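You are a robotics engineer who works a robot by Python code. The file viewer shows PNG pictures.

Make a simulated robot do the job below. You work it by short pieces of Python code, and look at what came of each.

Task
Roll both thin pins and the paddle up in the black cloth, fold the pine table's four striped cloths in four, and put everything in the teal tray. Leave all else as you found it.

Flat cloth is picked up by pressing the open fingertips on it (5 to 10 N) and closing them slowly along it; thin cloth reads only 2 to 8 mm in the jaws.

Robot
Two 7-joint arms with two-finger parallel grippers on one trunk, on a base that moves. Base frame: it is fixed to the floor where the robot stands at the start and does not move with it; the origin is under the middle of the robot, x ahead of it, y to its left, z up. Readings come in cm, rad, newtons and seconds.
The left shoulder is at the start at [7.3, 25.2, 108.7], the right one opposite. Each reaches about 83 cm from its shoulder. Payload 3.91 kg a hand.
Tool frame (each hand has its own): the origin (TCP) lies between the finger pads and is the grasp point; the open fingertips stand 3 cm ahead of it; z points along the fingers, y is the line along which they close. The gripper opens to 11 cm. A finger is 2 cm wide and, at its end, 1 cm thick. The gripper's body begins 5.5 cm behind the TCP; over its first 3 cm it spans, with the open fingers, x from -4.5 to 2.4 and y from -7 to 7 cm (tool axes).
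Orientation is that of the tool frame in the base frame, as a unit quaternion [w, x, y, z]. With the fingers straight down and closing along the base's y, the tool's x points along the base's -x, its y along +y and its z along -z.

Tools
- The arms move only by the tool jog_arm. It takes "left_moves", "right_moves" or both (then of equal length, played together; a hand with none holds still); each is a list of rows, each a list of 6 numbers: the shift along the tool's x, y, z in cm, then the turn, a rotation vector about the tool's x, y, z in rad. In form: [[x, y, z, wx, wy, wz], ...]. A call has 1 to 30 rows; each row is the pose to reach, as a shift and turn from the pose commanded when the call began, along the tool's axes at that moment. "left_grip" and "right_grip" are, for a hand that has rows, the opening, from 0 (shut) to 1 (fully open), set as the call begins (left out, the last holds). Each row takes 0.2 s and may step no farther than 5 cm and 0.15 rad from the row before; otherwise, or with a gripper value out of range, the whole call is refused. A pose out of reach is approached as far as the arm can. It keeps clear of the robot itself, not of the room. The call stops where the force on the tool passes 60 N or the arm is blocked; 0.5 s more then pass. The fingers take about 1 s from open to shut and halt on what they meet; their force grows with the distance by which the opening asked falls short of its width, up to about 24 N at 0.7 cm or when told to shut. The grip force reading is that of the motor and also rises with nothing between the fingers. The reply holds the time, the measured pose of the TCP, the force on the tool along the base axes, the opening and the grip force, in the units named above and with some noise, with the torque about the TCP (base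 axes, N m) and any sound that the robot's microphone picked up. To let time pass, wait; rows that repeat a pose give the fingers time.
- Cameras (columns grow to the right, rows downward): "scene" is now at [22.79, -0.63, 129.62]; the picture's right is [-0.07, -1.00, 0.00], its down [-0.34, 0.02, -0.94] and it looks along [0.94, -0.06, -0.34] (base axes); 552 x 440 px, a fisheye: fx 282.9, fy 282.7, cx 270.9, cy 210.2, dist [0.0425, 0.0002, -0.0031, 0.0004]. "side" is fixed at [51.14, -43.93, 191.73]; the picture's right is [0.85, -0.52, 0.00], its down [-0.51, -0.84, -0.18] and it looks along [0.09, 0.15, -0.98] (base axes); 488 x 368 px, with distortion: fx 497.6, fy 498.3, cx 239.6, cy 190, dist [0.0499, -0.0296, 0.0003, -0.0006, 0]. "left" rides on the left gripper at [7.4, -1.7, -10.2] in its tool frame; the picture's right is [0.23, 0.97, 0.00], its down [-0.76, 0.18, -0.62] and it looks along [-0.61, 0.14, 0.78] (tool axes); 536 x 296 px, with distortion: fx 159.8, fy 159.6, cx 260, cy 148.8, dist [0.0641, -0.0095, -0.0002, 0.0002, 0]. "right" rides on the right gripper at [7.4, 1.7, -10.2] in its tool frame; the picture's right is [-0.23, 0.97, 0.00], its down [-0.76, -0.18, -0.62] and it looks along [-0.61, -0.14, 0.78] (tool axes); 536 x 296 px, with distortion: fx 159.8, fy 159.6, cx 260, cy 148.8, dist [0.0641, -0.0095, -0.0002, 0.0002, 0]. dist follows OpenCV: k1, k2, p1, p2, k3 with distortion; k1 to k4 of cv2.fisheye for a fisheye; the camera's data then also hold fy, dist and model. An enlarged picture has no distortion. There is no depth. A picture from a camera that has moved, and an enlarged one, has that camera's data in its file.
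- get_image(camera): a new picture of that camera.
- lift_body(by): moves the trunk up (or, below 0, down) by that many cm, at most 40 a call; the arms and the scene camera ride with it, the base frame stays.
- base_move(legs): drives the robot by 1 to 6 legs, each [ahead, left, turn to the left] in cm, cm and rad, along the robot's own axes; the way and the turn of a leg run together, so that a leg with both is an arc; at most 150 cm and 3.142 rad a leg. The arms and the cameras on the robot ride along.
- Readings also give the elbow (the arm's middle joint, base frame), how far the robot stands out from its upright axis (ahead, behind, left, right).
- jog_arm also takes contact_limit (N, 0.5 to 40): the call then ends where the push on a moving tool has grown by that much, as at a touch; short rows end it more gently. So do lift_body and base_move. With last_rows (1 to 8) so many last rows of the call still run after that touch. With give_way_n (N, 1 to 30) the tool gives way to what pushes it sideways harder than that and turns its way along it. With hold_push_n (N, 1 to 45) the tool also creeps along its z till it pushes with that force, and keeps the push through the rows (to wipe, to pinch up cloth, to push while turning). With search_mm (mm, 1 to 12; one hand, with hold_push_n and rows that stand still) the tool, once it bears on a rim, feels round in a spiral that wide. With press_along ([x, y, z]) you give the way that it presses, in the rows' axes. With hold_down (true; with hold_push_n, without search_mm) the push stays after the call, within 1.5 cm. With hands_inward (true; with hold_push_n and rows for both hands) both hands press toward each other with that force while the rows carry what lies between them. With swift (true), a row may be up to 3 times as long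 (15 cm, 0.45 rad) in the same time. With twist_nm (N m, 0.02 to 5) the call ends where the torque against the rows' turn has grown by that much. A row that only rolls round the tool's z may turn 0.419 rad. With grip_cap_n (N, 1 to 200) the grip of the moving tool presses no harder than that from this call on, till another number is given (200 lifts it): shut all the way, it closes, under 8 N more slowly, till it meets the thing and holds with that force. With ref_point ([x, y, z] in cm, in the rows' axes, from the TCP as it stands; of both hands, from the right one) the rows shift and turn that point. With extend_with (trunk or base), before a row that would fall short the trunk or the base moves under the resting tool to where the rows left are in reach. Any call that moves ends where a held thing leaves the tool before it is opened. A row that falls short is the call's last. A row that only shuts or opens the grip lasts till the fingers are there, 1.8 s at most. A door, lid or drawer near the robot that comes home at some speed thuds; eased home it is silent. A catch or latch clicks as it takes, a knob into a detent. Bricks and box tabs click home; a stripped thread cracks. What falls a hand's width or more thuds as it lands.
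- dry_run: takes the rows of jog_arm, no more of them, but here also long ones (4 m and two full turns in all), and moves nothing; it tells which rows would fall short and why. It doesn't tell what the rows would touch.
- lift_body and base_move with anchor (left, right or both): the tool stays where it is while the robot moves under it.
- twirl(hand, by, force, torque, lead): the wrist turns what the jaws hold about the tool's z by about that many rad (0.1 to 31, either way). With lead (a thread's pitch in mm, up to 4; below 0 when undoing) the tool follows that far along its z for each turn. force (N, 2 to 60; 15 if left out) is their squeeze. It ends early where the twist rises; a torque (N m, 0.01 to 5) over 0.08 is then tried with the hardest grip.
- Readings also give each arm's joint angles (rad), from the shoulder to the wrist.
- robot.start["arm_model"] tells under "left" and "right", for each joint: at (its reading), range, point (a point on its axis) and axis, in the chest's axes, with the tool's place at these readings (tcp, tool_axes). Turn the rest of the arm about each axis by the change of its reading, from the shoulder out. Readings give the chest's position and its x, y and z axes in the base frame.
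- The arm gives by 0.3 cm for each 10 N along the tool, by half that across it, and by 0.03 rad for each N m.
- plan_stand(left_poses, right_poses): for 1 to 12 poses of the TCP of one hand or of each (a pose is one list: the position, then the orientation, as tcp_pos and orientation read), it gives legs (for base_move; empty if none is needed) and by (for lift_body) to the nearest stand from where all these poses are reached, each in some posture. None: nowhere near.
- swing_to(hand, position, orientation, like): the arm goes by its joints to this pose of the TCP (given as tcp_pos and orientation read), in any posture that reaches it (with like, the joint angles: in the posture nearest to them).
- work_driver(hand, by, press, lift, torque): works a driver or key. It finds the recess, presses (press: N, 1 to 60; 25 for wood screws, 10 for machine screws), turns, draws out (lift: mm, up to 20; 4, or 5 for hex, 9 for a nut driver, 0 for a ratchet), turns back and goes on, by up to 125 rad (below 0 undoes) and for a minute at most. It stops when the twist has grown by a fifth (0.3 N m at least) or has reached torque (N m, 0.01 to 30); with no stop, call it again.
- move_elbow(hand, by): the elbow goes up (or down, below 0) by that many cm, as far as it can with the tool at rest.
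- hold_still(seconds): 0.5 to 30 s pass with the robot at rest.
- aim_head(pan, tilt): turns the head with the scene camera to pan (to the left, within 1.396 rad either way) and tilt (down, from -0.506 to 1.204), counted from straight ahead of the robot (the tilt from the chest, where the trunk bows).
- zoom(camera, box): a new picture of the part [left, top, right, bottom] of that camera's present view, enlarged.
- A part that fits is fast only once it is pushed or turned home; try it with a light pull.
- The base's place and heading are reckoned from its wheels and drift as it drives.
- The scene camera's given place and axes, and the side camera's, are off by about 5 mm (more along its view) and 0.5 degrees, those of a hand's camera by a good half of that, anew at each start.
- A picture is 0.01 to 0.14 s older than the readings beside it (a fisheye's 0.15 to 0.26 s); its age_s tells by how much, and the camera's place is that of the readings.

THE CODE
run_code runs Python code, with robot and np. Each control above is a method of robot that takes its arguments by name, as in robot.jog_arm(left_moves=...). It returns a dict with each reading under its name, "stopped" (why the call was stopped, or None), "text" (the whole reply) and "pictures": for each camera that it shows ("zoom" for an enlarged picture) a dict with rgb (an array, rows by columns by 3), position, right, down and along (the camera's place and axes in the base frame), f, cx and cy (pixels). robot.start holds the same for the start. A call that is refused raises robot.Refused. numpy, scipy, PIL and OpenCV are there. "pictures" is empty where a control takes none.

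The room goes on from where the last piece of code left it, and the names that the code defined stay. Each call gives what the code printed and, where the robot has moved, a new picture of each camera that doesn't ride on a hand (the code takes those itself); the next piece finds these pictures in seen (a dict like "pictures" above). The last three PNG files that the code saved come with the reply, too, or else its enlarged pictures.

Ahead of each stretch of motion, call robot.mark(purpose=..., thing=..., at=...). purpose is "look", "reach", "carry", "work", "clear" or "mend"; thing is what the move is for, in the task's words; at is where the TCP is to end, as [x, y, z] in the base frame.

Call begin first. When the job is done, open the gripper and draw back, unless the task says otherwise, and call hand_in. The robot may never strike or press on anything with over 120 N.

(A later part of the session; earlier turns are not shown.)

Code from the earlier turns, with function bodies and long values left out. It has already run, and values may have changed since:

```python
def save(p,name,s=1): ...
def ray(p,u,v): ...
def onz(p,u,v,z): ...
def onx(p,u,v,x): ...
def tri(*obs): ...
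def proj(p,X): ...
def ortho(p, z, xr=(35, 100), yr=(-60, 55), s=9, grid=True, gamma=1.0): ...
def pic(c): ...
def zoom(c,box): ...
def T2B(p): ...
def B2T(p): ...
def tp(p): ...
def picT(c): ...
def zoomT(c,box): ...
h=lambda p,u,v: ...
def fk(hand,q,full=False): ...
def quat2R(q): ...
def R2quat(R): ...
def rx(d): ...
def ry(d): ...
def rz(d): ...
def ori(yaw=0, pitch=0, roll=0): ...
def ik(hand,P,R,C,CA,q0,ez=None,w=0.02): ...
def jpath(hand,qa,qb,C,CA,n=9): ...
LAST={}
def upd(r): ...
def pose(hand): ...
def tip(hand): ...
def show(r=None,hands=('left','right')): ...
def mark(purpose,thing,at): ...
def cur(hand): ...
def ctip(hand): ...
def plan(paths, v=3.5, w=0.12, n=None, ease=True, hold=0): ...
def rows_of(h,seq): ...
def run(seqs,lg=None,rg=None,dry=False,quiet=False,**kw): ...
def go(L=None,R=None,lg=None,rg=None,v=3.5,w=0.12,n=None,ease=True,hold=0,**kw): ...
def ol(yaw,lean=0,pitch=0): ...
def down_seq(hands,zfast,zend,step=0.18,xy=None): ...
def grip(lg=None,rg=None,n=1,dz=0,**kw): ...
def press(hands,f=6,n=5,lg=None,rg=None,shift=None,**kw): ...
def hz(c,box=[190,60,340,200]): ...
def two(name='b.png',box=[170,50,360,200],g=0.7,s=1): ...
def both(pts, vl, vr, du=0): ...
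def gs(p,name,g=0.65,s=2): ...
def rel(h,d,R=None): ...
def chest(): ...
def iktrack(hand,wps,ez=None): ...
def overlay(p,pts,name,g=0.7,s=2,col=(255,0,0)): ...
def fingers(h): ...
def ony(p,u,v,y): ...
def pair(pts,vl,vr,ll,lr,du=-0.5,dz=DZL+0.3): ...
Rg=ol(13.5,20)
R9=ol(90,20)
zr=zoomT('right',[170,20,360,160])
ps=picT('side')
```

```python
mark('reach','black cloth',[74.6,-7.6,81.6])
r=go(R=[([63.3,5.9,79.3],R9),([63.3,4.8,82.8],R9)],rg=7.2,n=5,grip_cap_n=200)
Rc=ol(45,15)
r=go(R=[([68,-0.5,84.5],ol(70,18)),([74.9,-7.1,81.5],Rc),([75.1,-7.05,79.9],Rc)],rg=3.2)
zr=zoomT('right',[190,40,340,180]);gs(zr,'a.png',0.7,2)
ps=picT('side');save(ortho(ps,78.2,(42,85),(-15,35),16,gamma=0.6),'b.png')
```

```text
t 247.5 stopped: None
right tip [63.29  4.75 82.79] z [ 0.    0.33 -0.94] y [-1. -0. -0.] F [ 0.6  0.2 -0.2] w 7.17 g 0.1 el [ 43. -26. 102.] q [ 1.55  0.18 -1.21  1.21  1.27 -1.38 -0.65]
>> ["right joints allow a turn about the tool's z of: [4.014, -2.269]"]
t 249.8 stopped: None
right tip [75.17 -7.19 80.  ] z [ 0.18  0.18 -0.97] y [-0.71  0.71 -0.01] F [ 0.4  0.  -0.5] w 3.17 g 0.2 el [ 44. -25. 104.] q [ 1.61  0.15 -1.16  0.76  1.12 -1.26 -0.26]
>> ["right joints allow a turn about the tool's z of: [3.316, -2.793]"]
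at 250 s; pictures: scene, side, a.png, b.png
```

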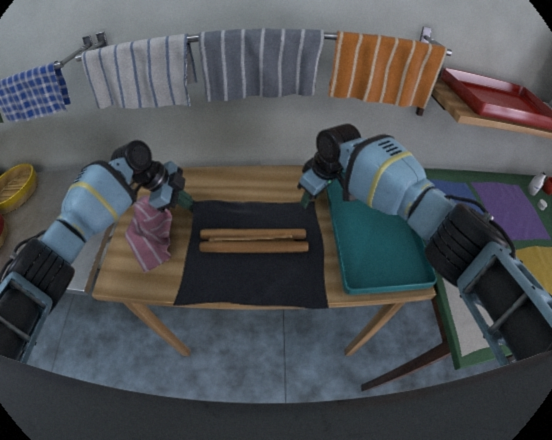

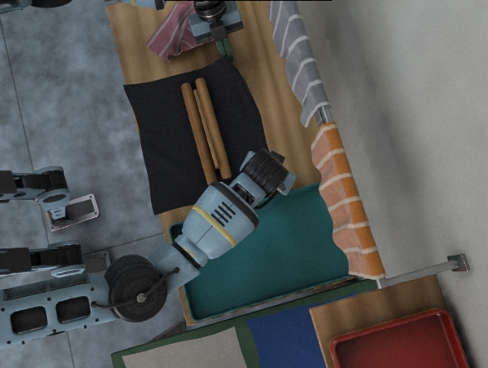

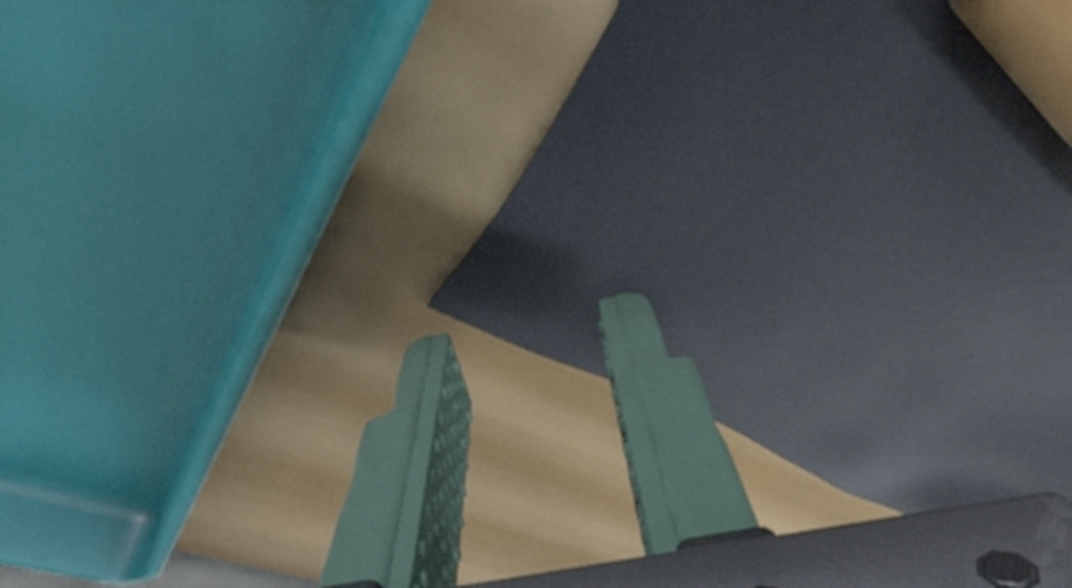

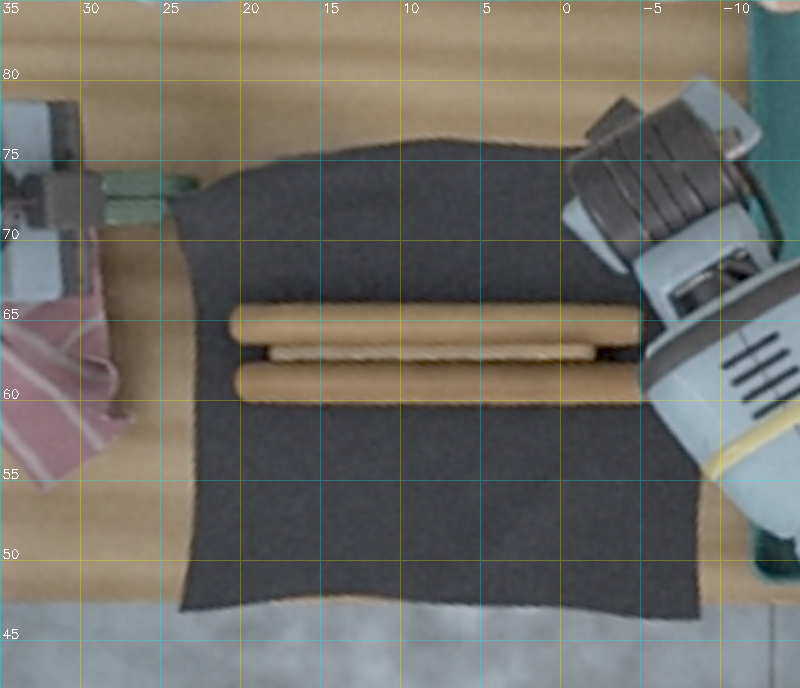

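```python
cn=onz(zr,429/2,305/2,78.45);print(cn)
c=cn[:2]+np.array([-1,1])/2**.5*1.75+np.array([1,1])/2**.5*0.5
print(c)
r=run(down_seq(['right'],79.1,78.1,0.16,xy={'right':c}),contact_limit=3)
r=press(['right'],6,2)
r=press(['right'],6,5,rg=0,grip_cap_n=200)
zr=zoomT('right',[190,40,340,180]);gs(zr,'a.png',0.7,2)
```

```text
[76.25 -8.72 78.45]
[75.36 -7.13]
t 252.1 stopped: stopped in row 9 (right hand): the force on the tool changed by as much as was asked; the commanded pose now lies on the row's line, as far along as the tool got
right tip [75.4  -7.23 78.52] z [ 0.18  0.18 -0.97] y [-0.71  0.7  -0.  ] F [ 0.3 -0.   0.2] w 3.17 g 0.0 el [ 44. -24. 104.] q [ 1.6   0.13 -1.16  0.7   1.12 -1.23 -0.29]
>> ["right joints allow a turn about the tool's z of: [3.316, -2.618]", "stopped in row 9 (right hand): the force on the tool changed by as much as was asked; the commanded pose now lies on the row's line, as far along as the tool got"]
t 252.7 stopped: None
right tip [75.41 -7.22 78.5 ] z [ 0.18  0.18 -0.97] y [-0.71  0.7  -0.  ] F [-0.5 -1.   6.9] w 3.17 g 0.1 el [ 43. -24. 104.] q [ 1.6   0.12 -1.16  0.69  1.12 -1.23 -0.3 ]
>> ["right joints allow a turn about the tool's z of: [3.491, -2.618]"]
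t 254.7 stopped: None
right tip [75.4  -7.11 78.48] z [ 0.19  0.17 -0.97] y [-0.71  0.71 -0.01] F [-0.6  0.4  6.6] w 0.0 g 19.0 el [ 44. -24. 104.] q [ 1.6   0.12 -1.16  0.69  1.11 -1.23 -0.29]
>> ["right joints allow a turn about the tool's z of: [3.491, -2.618]"]
at 255 s; pictures: scene, side, a.png
```

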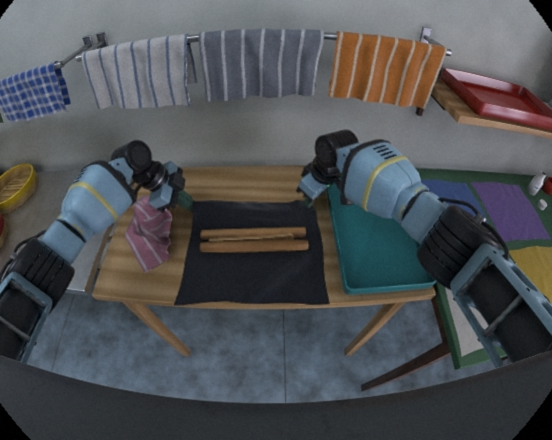

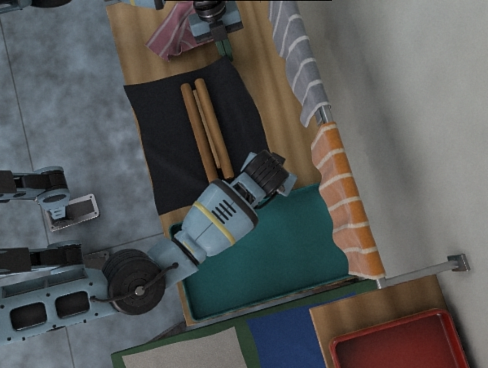

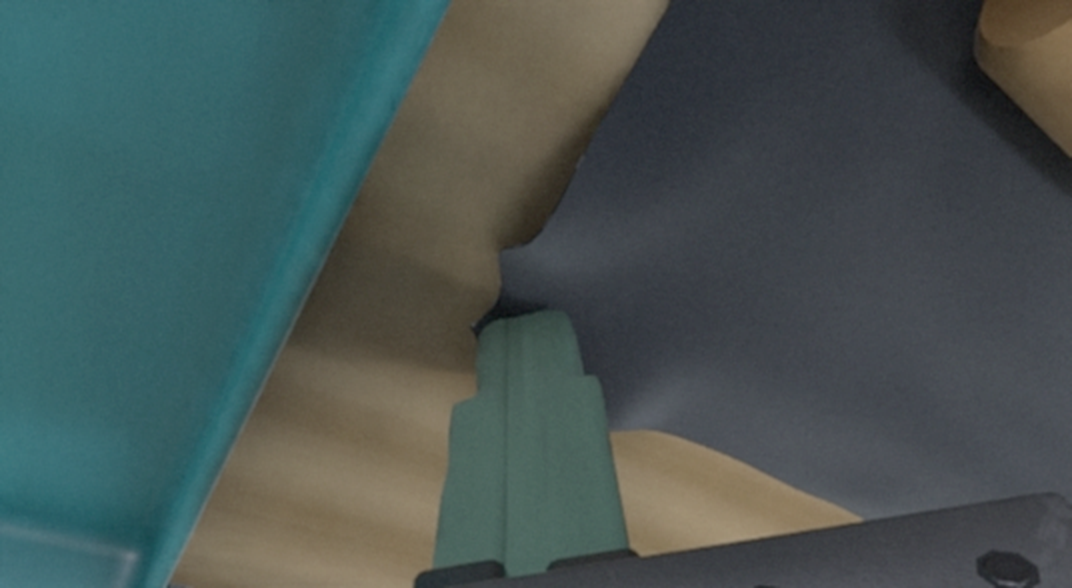

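```python
mark('work','black cloth',[73.5,-7.5,83.5])
r=go(R=[([74.6,-7.1,80.6],Rc)],n=3)
zr=zoomT('right',[190,40,340,180]);gs(zr,'a.png',0.7,2)
gs(zoomT('scene',[260,160,360,260]),'b.png',0.7,1.5)
```

```text
t 255.8 stopped: None
right tip [74.59 -7.17 80.25] z [ 0.18  0.18 -0.97] y [-0.71  0.71 -0.  ] F [ 0.5  0.  -0.5] w 0.0 g 19.0 el [ 43. -25. 104.] q [ 1.6   0.17 -1.15  0.82  1.11 -1.29 -0.23]
>> ["right joints allow a turn about the tool's z of: [3.316, -2.793]"]
at 256 s; pictures: scene, side, a.png, b.png
```

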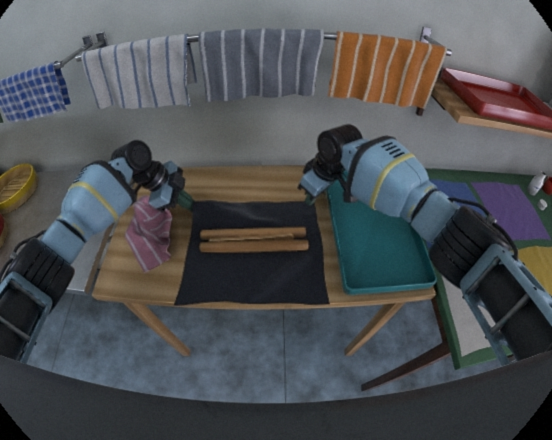

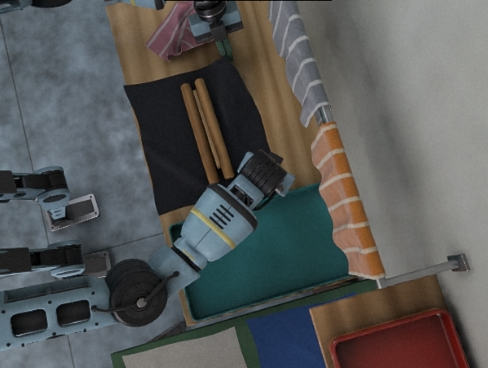

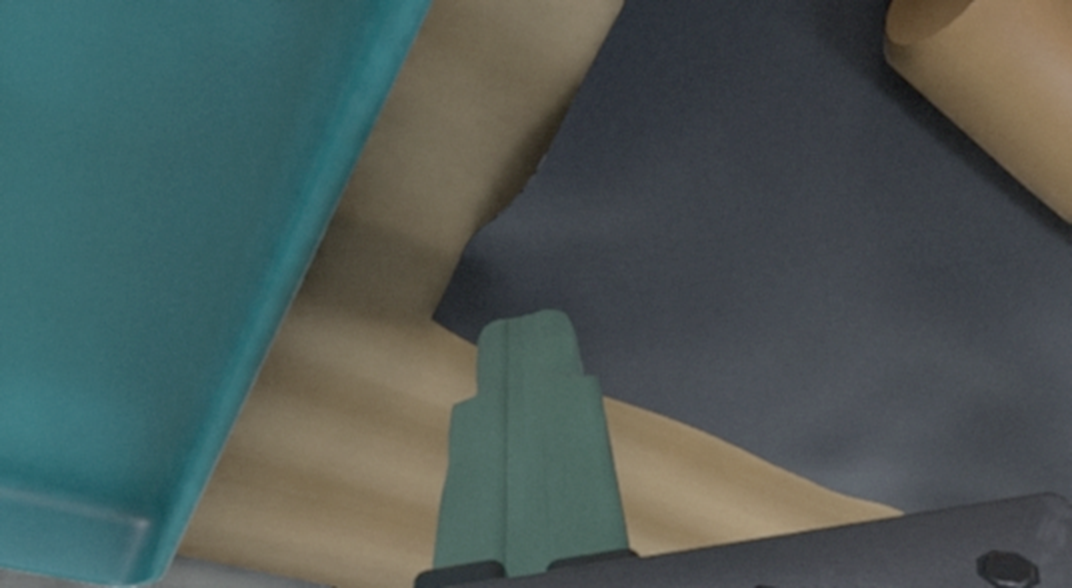

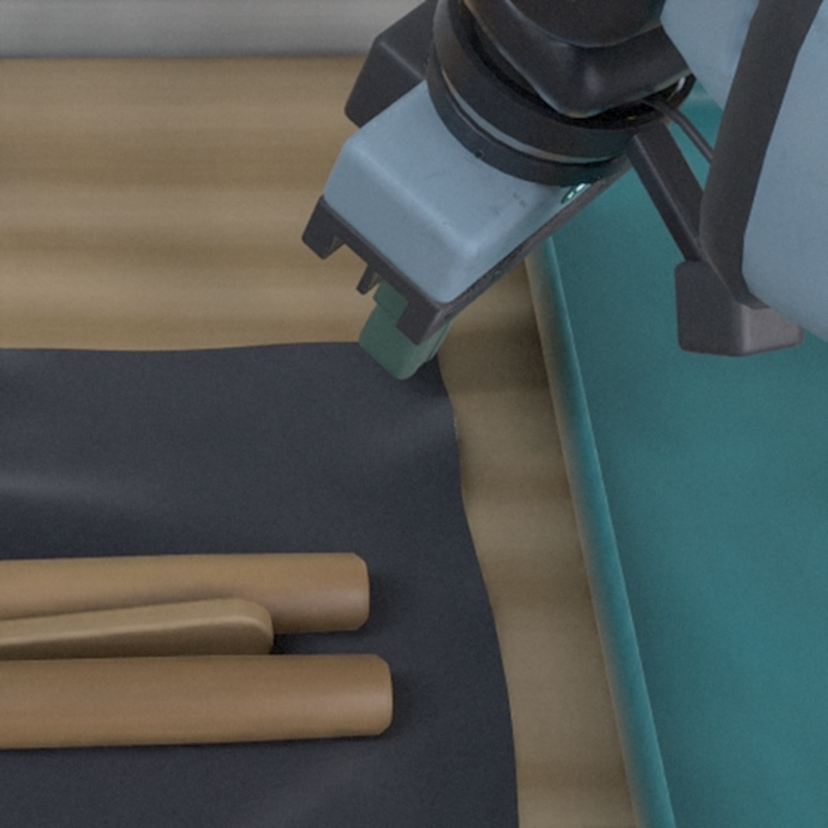

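```python
cn=onz(zr,432/2,320/2,78.45);print(cn)
mark('mend','black cloth',[cn[0]-2.8,cn[1]+1,81.4])
Rc=ol(90,15)
c=np.array([cn[0]-2.8,cn[1]+2.0])
r=go(R=[([c[0],c[1],80.2],Rc)],rg=4.2)
r=run(down_seq(['right'],79.0,78.1,0.16,xy={'right':c}),contact_limit=3)
r=press(['right'],6,2)
r=press(['right'],6,6,rg=0,grip_cap_n=200)
zr=zoomT('right',[190,40,340,180]);gs(zr,'a.png',0.7,2)
```

```text
[76.25 -8.38 78.45]
t 257.9 stopped: None
right tip [73.43 -6.48 79.9 ] z [-0.    0.27 -0.96] y [-1. -0.  0.] F [ 0.6  0.3 -0.2] w 4.14 g 0.0 el [ 44. -21. 106.] q [ 1.66  0.03 -1.1   0.45  1.28 -1.37 -1.25]
>> ["right joints allow a turn about the tool's z of: [4.189, -1.745]"]
t 259.7 stopped: stopped in row 6 (right hand): the force on the tool changed by as much as was asked; the commanded pose now lies on the row's line, as far along as the tool got
right tip [73.4  -6.45 78.52] z [-0.    0.26 -0.96] y [-1.  0.  0.] F [0.5 0.2 0.4] w 4.14 g 0.1 el [ 44. -19. 106.] q [ 1.66 -0.01 -1.09  0.36  1.27 -1.33 -1.3 ]
>> ["right joints allow a turn about the tool's z of: [4.189, -1.745]", "stopped in row 6 (right hand): the force on the tool changed by as much as was asked; the commanded pose now lies on the row's line, as far along as the tool got"]
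t 260.3 stopped: None
right tip [73.41 -6.45 78.5 ] z [-0.    0.27 -0.96] y [-1.  0.  0.] F [ 0.3 -0.3  5.5] w 4.14 g 0.1 el [ 44. -19. 106.] q [ 1.67 -0.02 -1.09  0.33  1.27 -1.33 -1.31]
>> ["right joints allow a turn about the tool's z of: [4.363, -1.571]"]
t 266.6 stopped: None
right tip [73.53 -6.42 78.47] z [-0.    0.26 -0.97] y [-1. -0.  0.] F [-0.  -0.2  5.5] w 0.22 g 5.7 el [ 44. -19. 107.] q [ 1.67 -0.03 -1.09  0.3   1.27 -1.32 -1.33]
>> ["right joints allow a turn about the tool's z of: [4.363, -1.571]"]
at 267 s; pictures: scene, side, a.png
```

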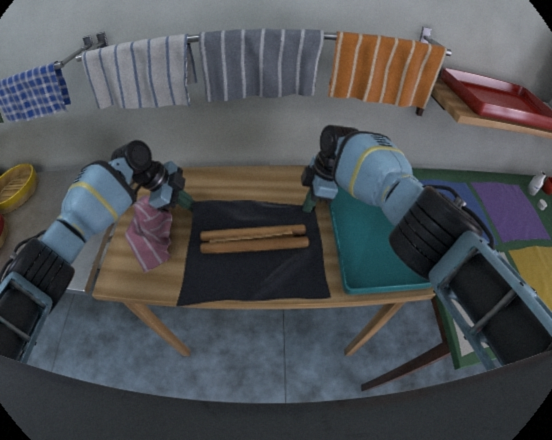

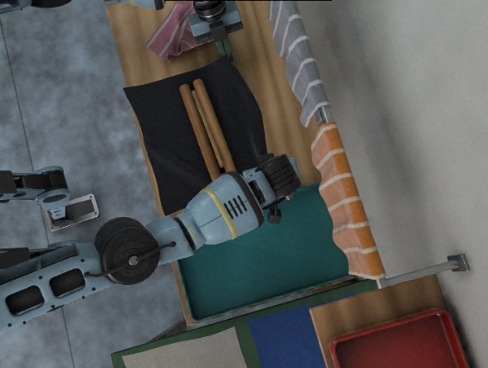

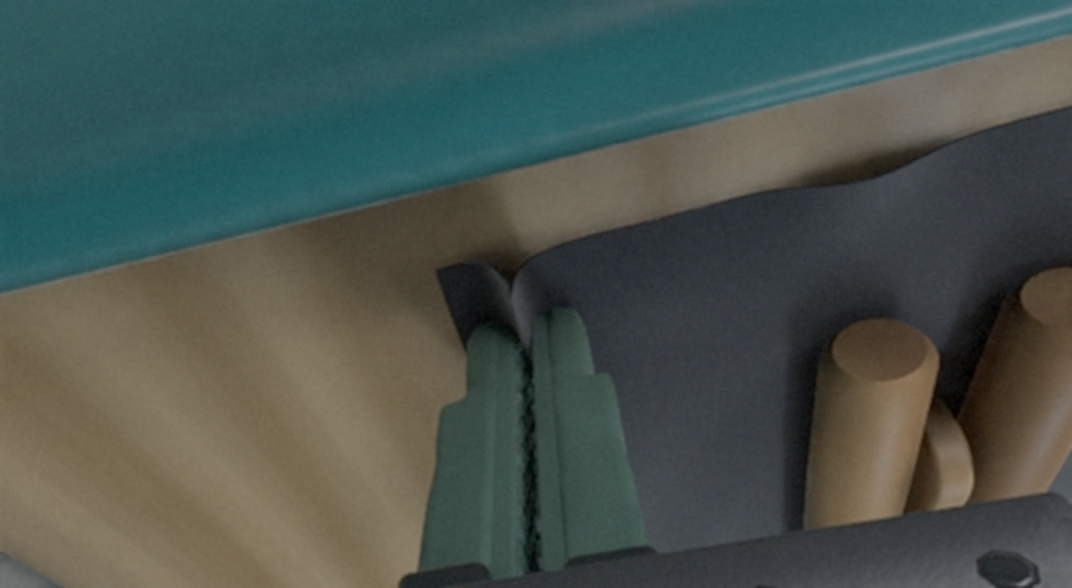

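```python
ps=picT('side');zc=zoomT('scene',[165,180,345,320])
save(np.hstack([ortho(ps,79.5,(42,82),(-14,30),14,gamma=0.6),ortho(zc,79.5,(42,82),(-14,30),14,gamma=0.6)]),'a.png')
two('b.png',s=1)
gs(zc,'c.png',0.6,2)
```

```text
at 267 s; pictures: a.png, b.png, c.png
```

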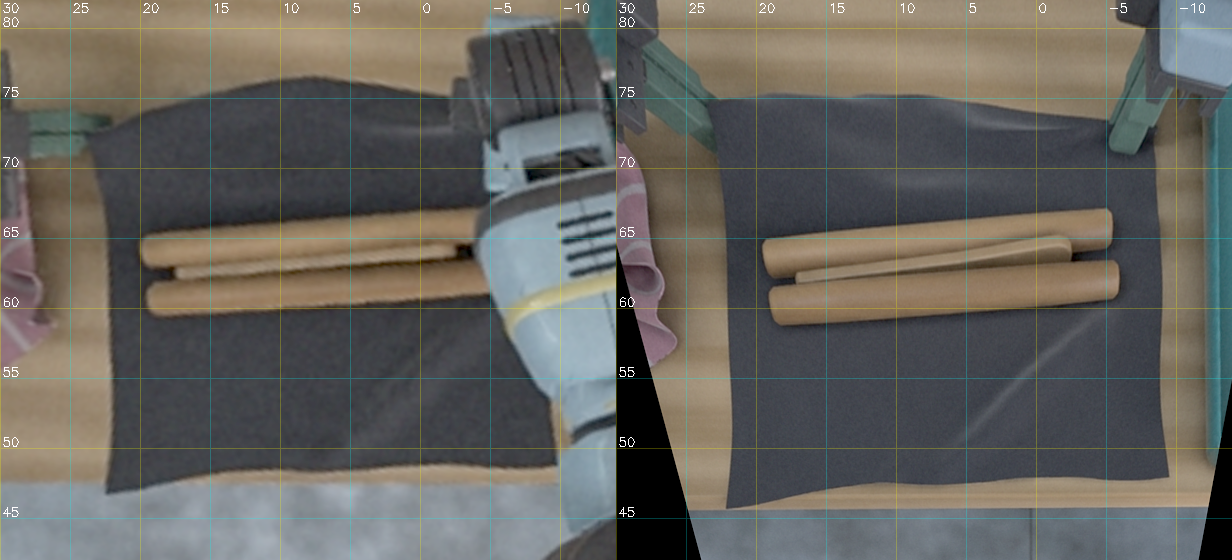

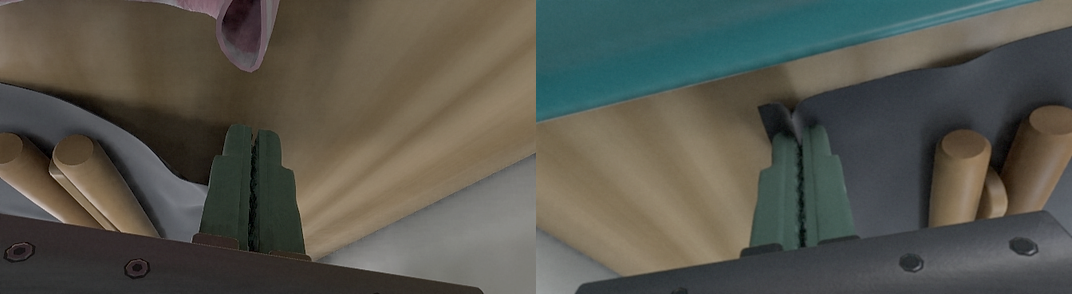

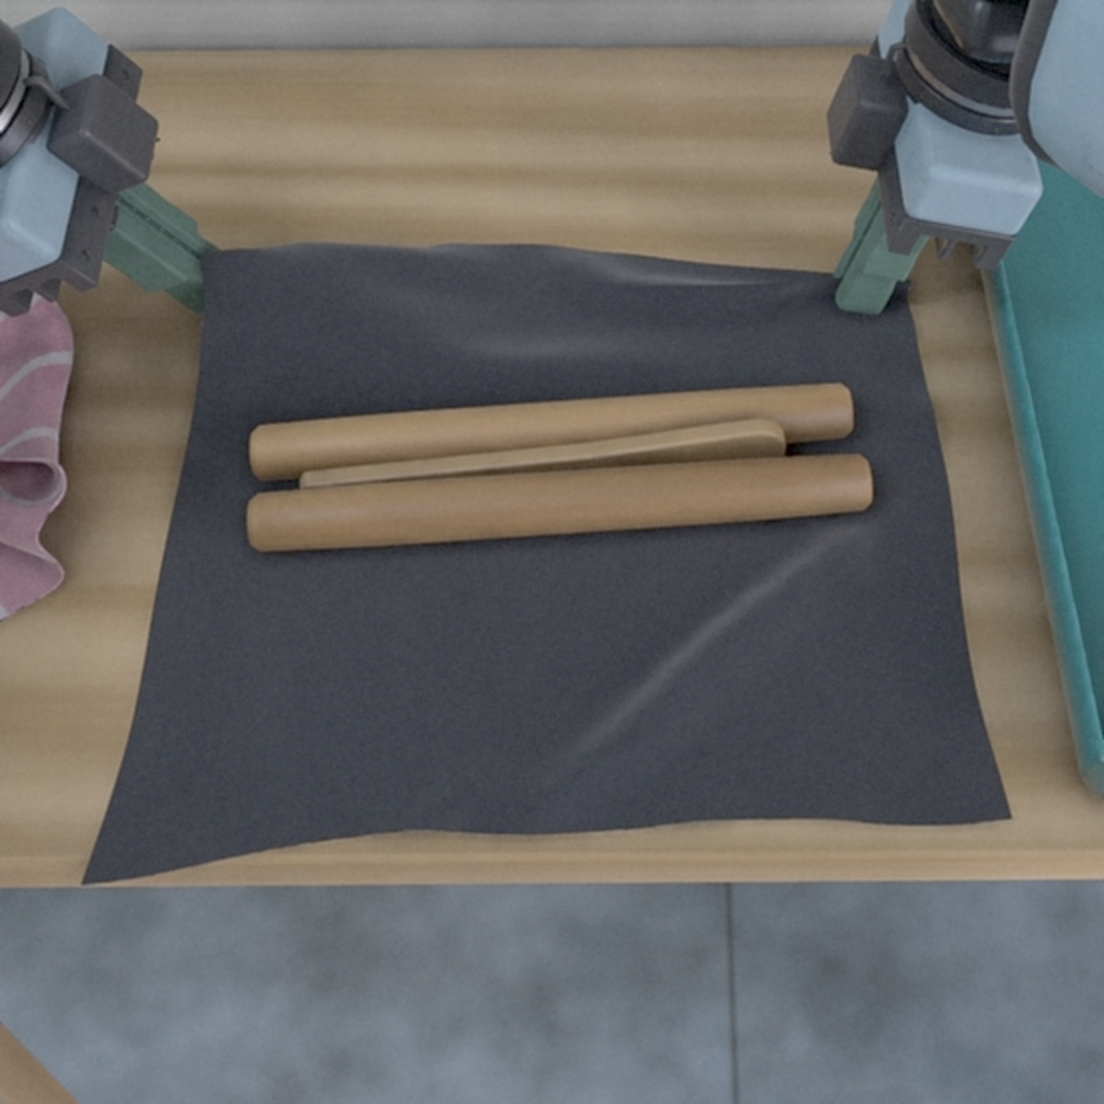

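```python
mark('work','black cloth',[61,-7,84])
Lw=[([70.6,22.5,83.0],ol(-90,27,10)),([64.8,22.5,85.8],ol(-90,26,15)),([59.6,22.5,83.8],ol(-90,25,22)),([57.6,22.5,80.0],ol(-90,25,27))]
Rw=[([71.2,-6.6,83.0],ol(90,16,6)),([67.4,-6.7,84.8],ol(90,17,15)),([64.3,-6.8,83.9],ol(90,18,26)),([62.4,-6.8,82.2],ol(90,18,35))]
r=go(L=Lw,R=Rw,v=1.8,w=0.08)
two('b.png',box=[150,30,380,200],s=1)
zc=zoomT('scene',[165,180,345,320]);gs(zc,'c.png',0.55,2)
```

```text
t 269.8 stopped: None
left tip [57.68 22.61 79.72] z [ 0.4  -0.42 -0.82] y [0.9  0.   0.44] F [ 0.3 -1.1  0.4] w 0.16 g 23.9 el [26. 52. 97.] q [ 0.94  0.87 -0.8   1.94  0.97 -1.03 -0.88]
right tip [62.26 -6.85 81.89] z [ 0.55  0.31 -0.78] y [-0.82  0.   -0.57] F [ 0.7 -0.  -0.8] w 0.22 g 5.0 el [ 34. -40.  98.] q [ 1.26  0.64 -1.17  1.89  0.6  -1.11 -0.49]
>> ["left joints allow a turn about the tool's z of: [2.443, -4.712]", "right joints allow a turn about the tool's z of: [3.84, -3.84]"]
at 270 s; pictures: scene, side, b.png, c.png
```

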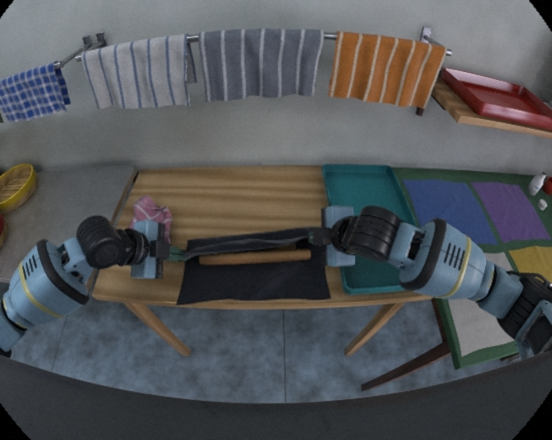

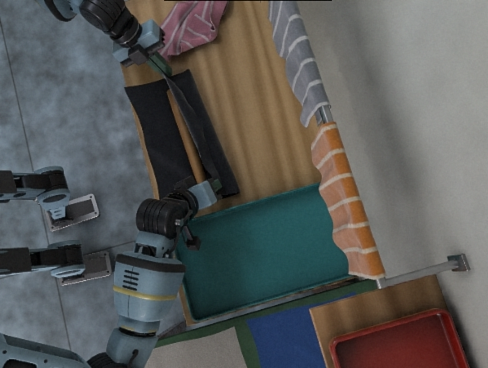

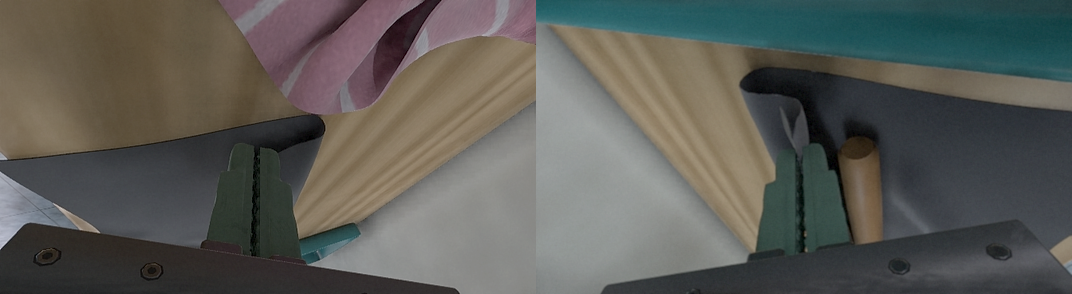

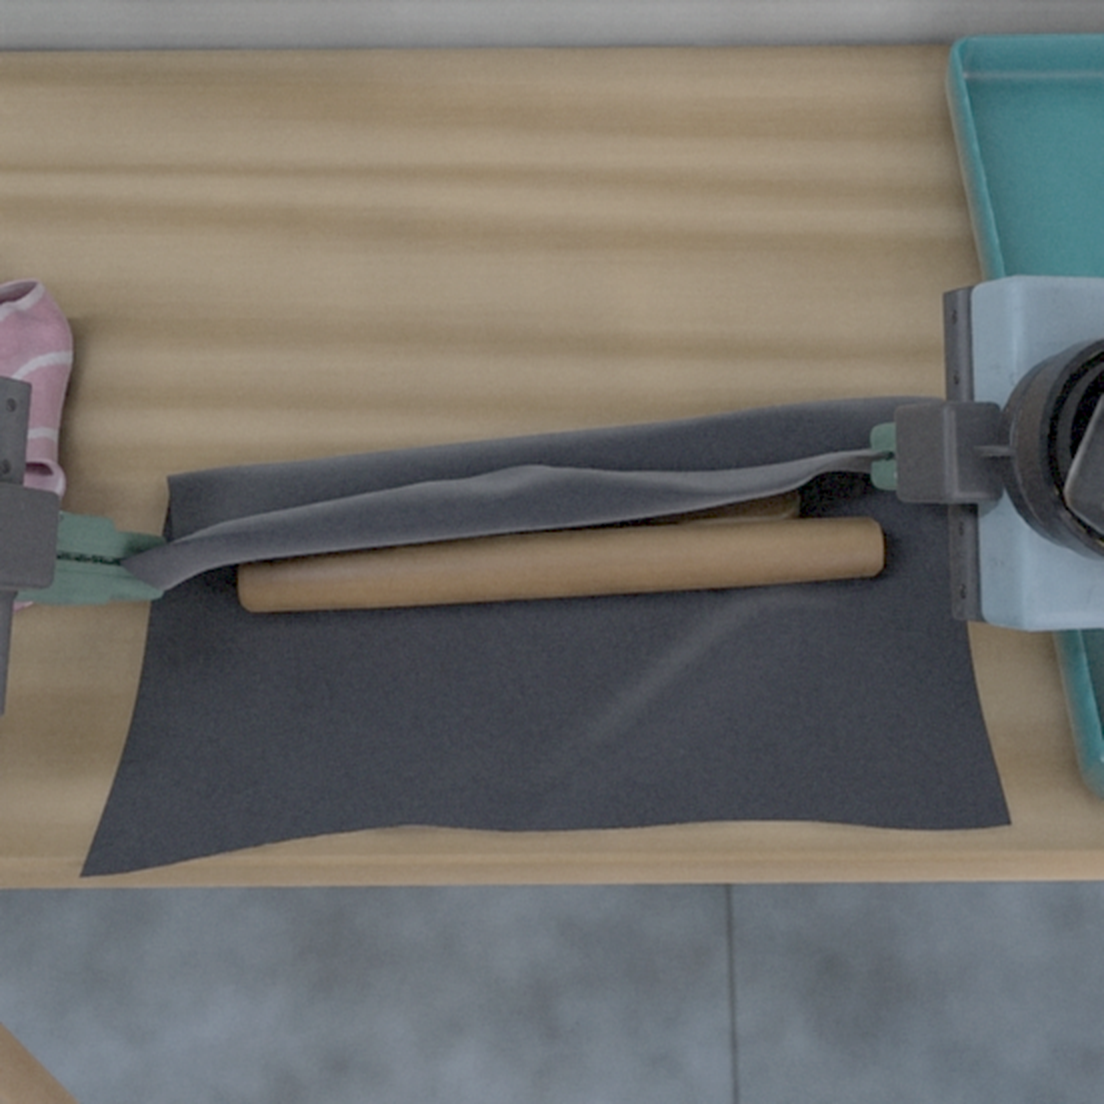

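```python
ps=picT('side');zs=zoomT('side',[120,50,260,220])
save(np.hstack([ortho(zs,79.5,(42,74),(-14,30),14,gamma=0.55),ortho(zc,79.5,(42,74),(-14,30),14,gamma=0.55)]),'a.png')
gs(zoomT('right',[210,40,330,140]),'b.png',0.55,2);gs(zs,'c.png',0.5,2)
```

```text
at 271 s; pictures: a.png, b.png, c.png
```

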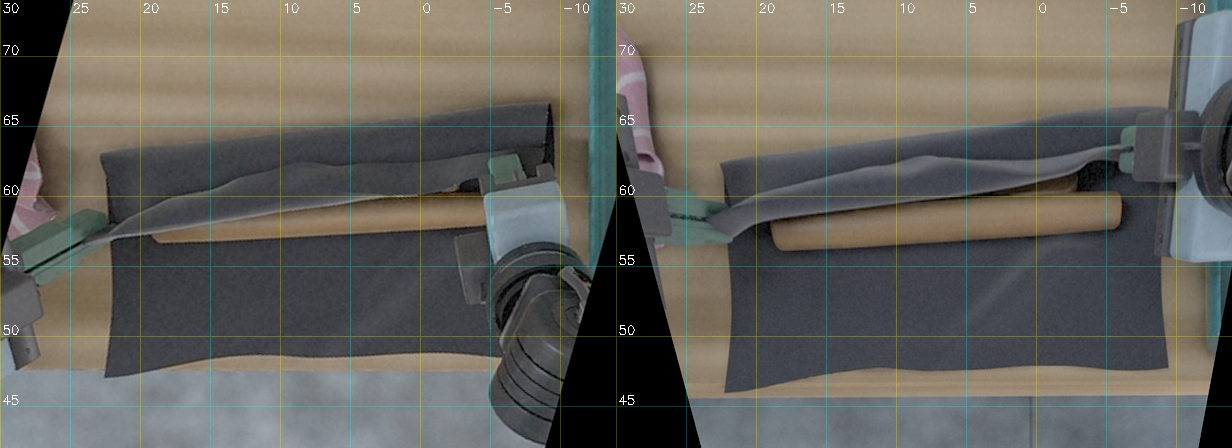

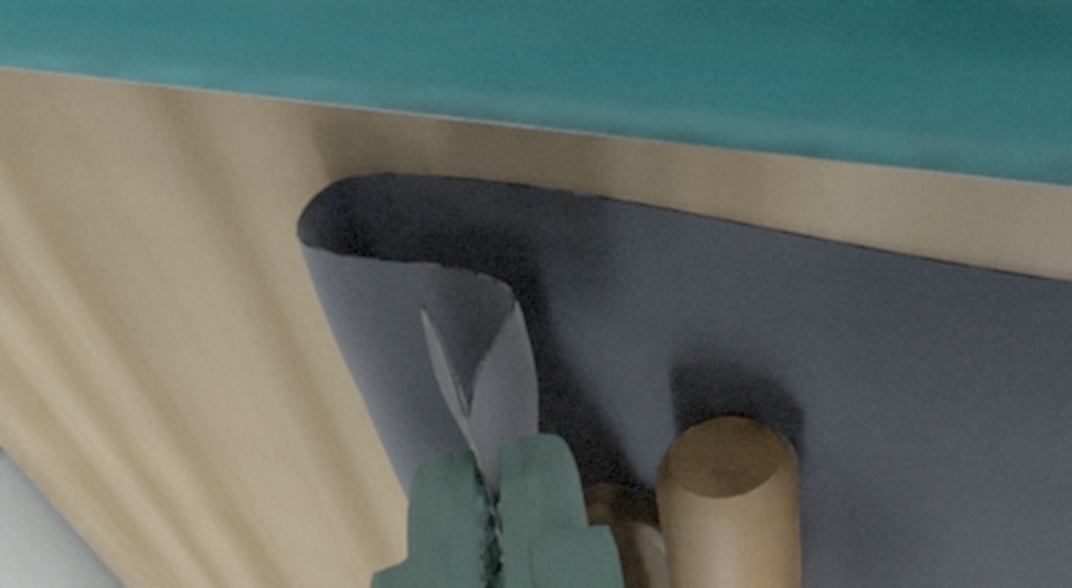

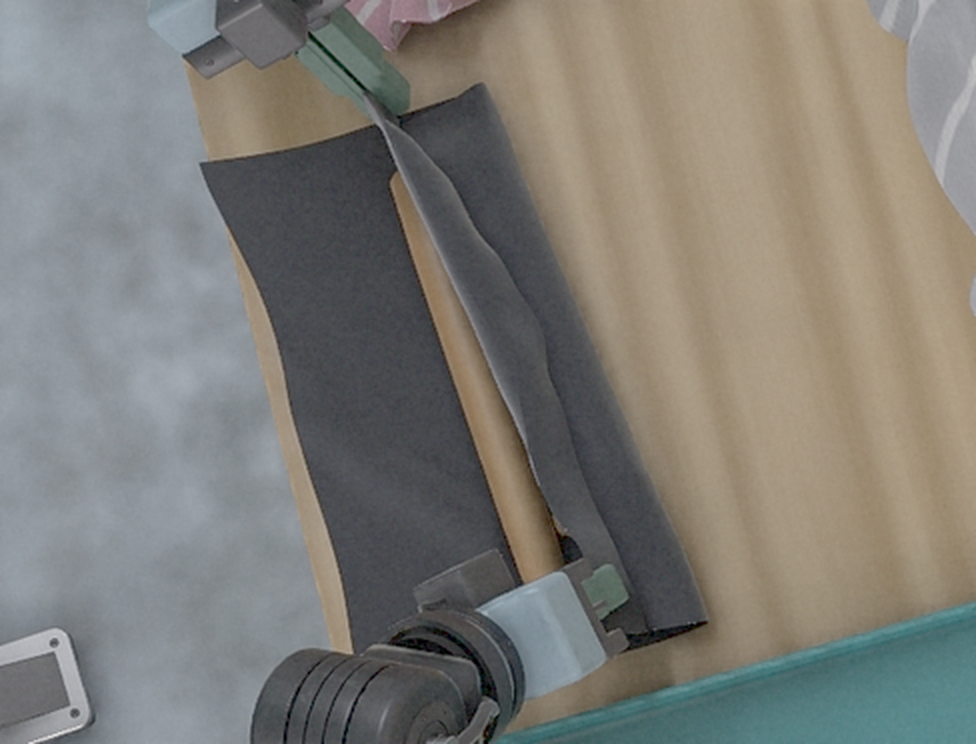

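```python
zl=zoomT('left',[190,50,340,170]);gs(zl,'a.png',0.5,2)
zc1=zoomT('scene',[160,230,230,310]);zs1=zoomT('side',[135,50,205,110])
gs(zc1,'b.png',0.5,2);gs(zs1,'c.png',0.5,2)
```

```text
at 271 s; pictures: a.png, b.png, c.png
```

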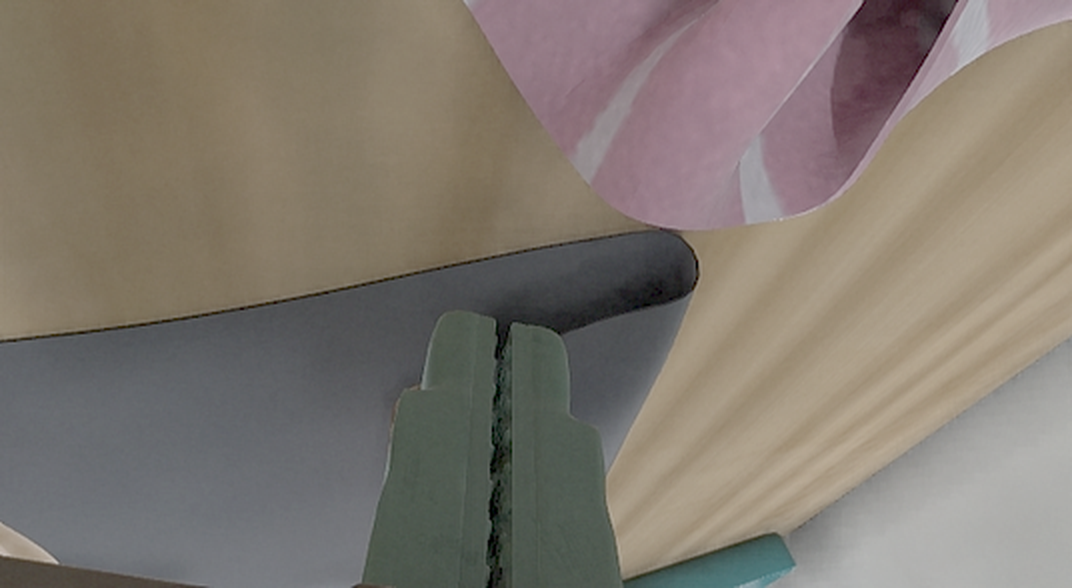

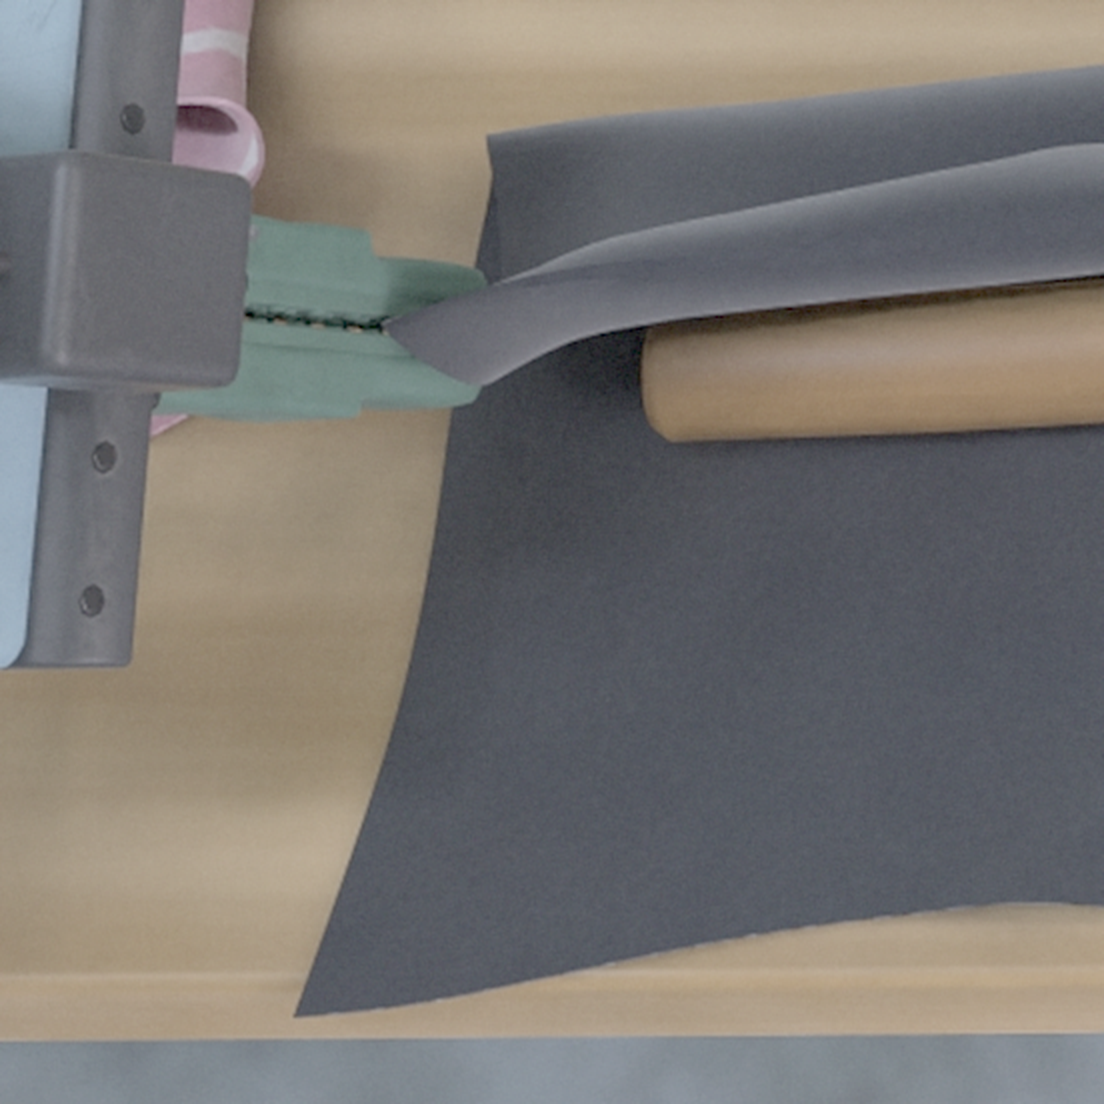

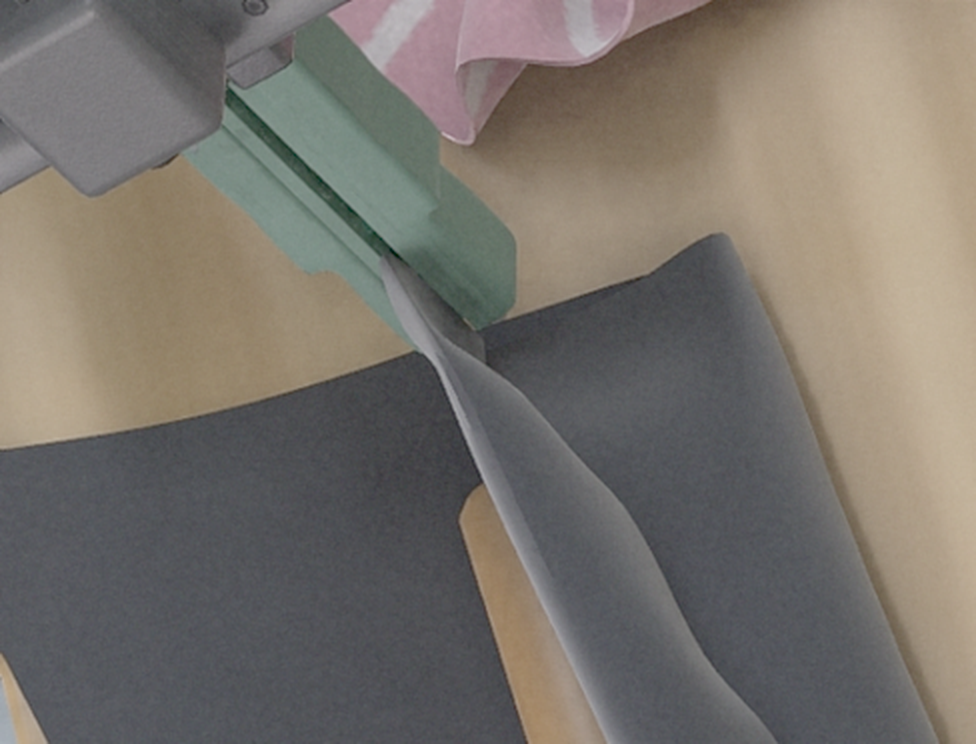

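```python
r=go(L=[([57.3,23.0,80.3],ol(-90,25,42))],R=[([58.9,-7.2,81.6],ol(90,18,42))],v=1.2,w=0.07)
two('b.png',box=[150,30,380,200],s=1)
zc=zoomT('scene',[165,180,345,320]);gs(zc,'c.png',0.55,2)
zs=zoomT('side',[120,50,260,220]);gs(zs,'a.png',0.5,2)
```

```text
t 272.3 stopped: None
left tip [57.4  23.01 80.03] z [ 0.6  -0.42 -0.68] y [ 0.75 -0.    0.66] F [ 0.1 -1.5  0.6] w 0.16 g 24.0 el [22. 53. 96.] q [ 0.79  0.93 -0.78  2.05  0.66 -0.8  -0.8 ]
right tip [58.76 -7.23 81.34] z [ 0.63  0.31 -0.71] y [-0.75 -0.   -0.67] F [ 0.9  0.6 -0.9] w 0.22 g 5.6 el [ 31. -42.  96.] q [ 1.15  0.7  -1.18  2.05  0.36 -1.09 -0.39]
>> ["left joints allow a turn about the tool's z of: [3.665, -4.014]", "right joints allow a turn about the tool's z of: [3.316, -3.84]"]
at 273 s; pictures: scene, side, b.png, c.png, a.png
```

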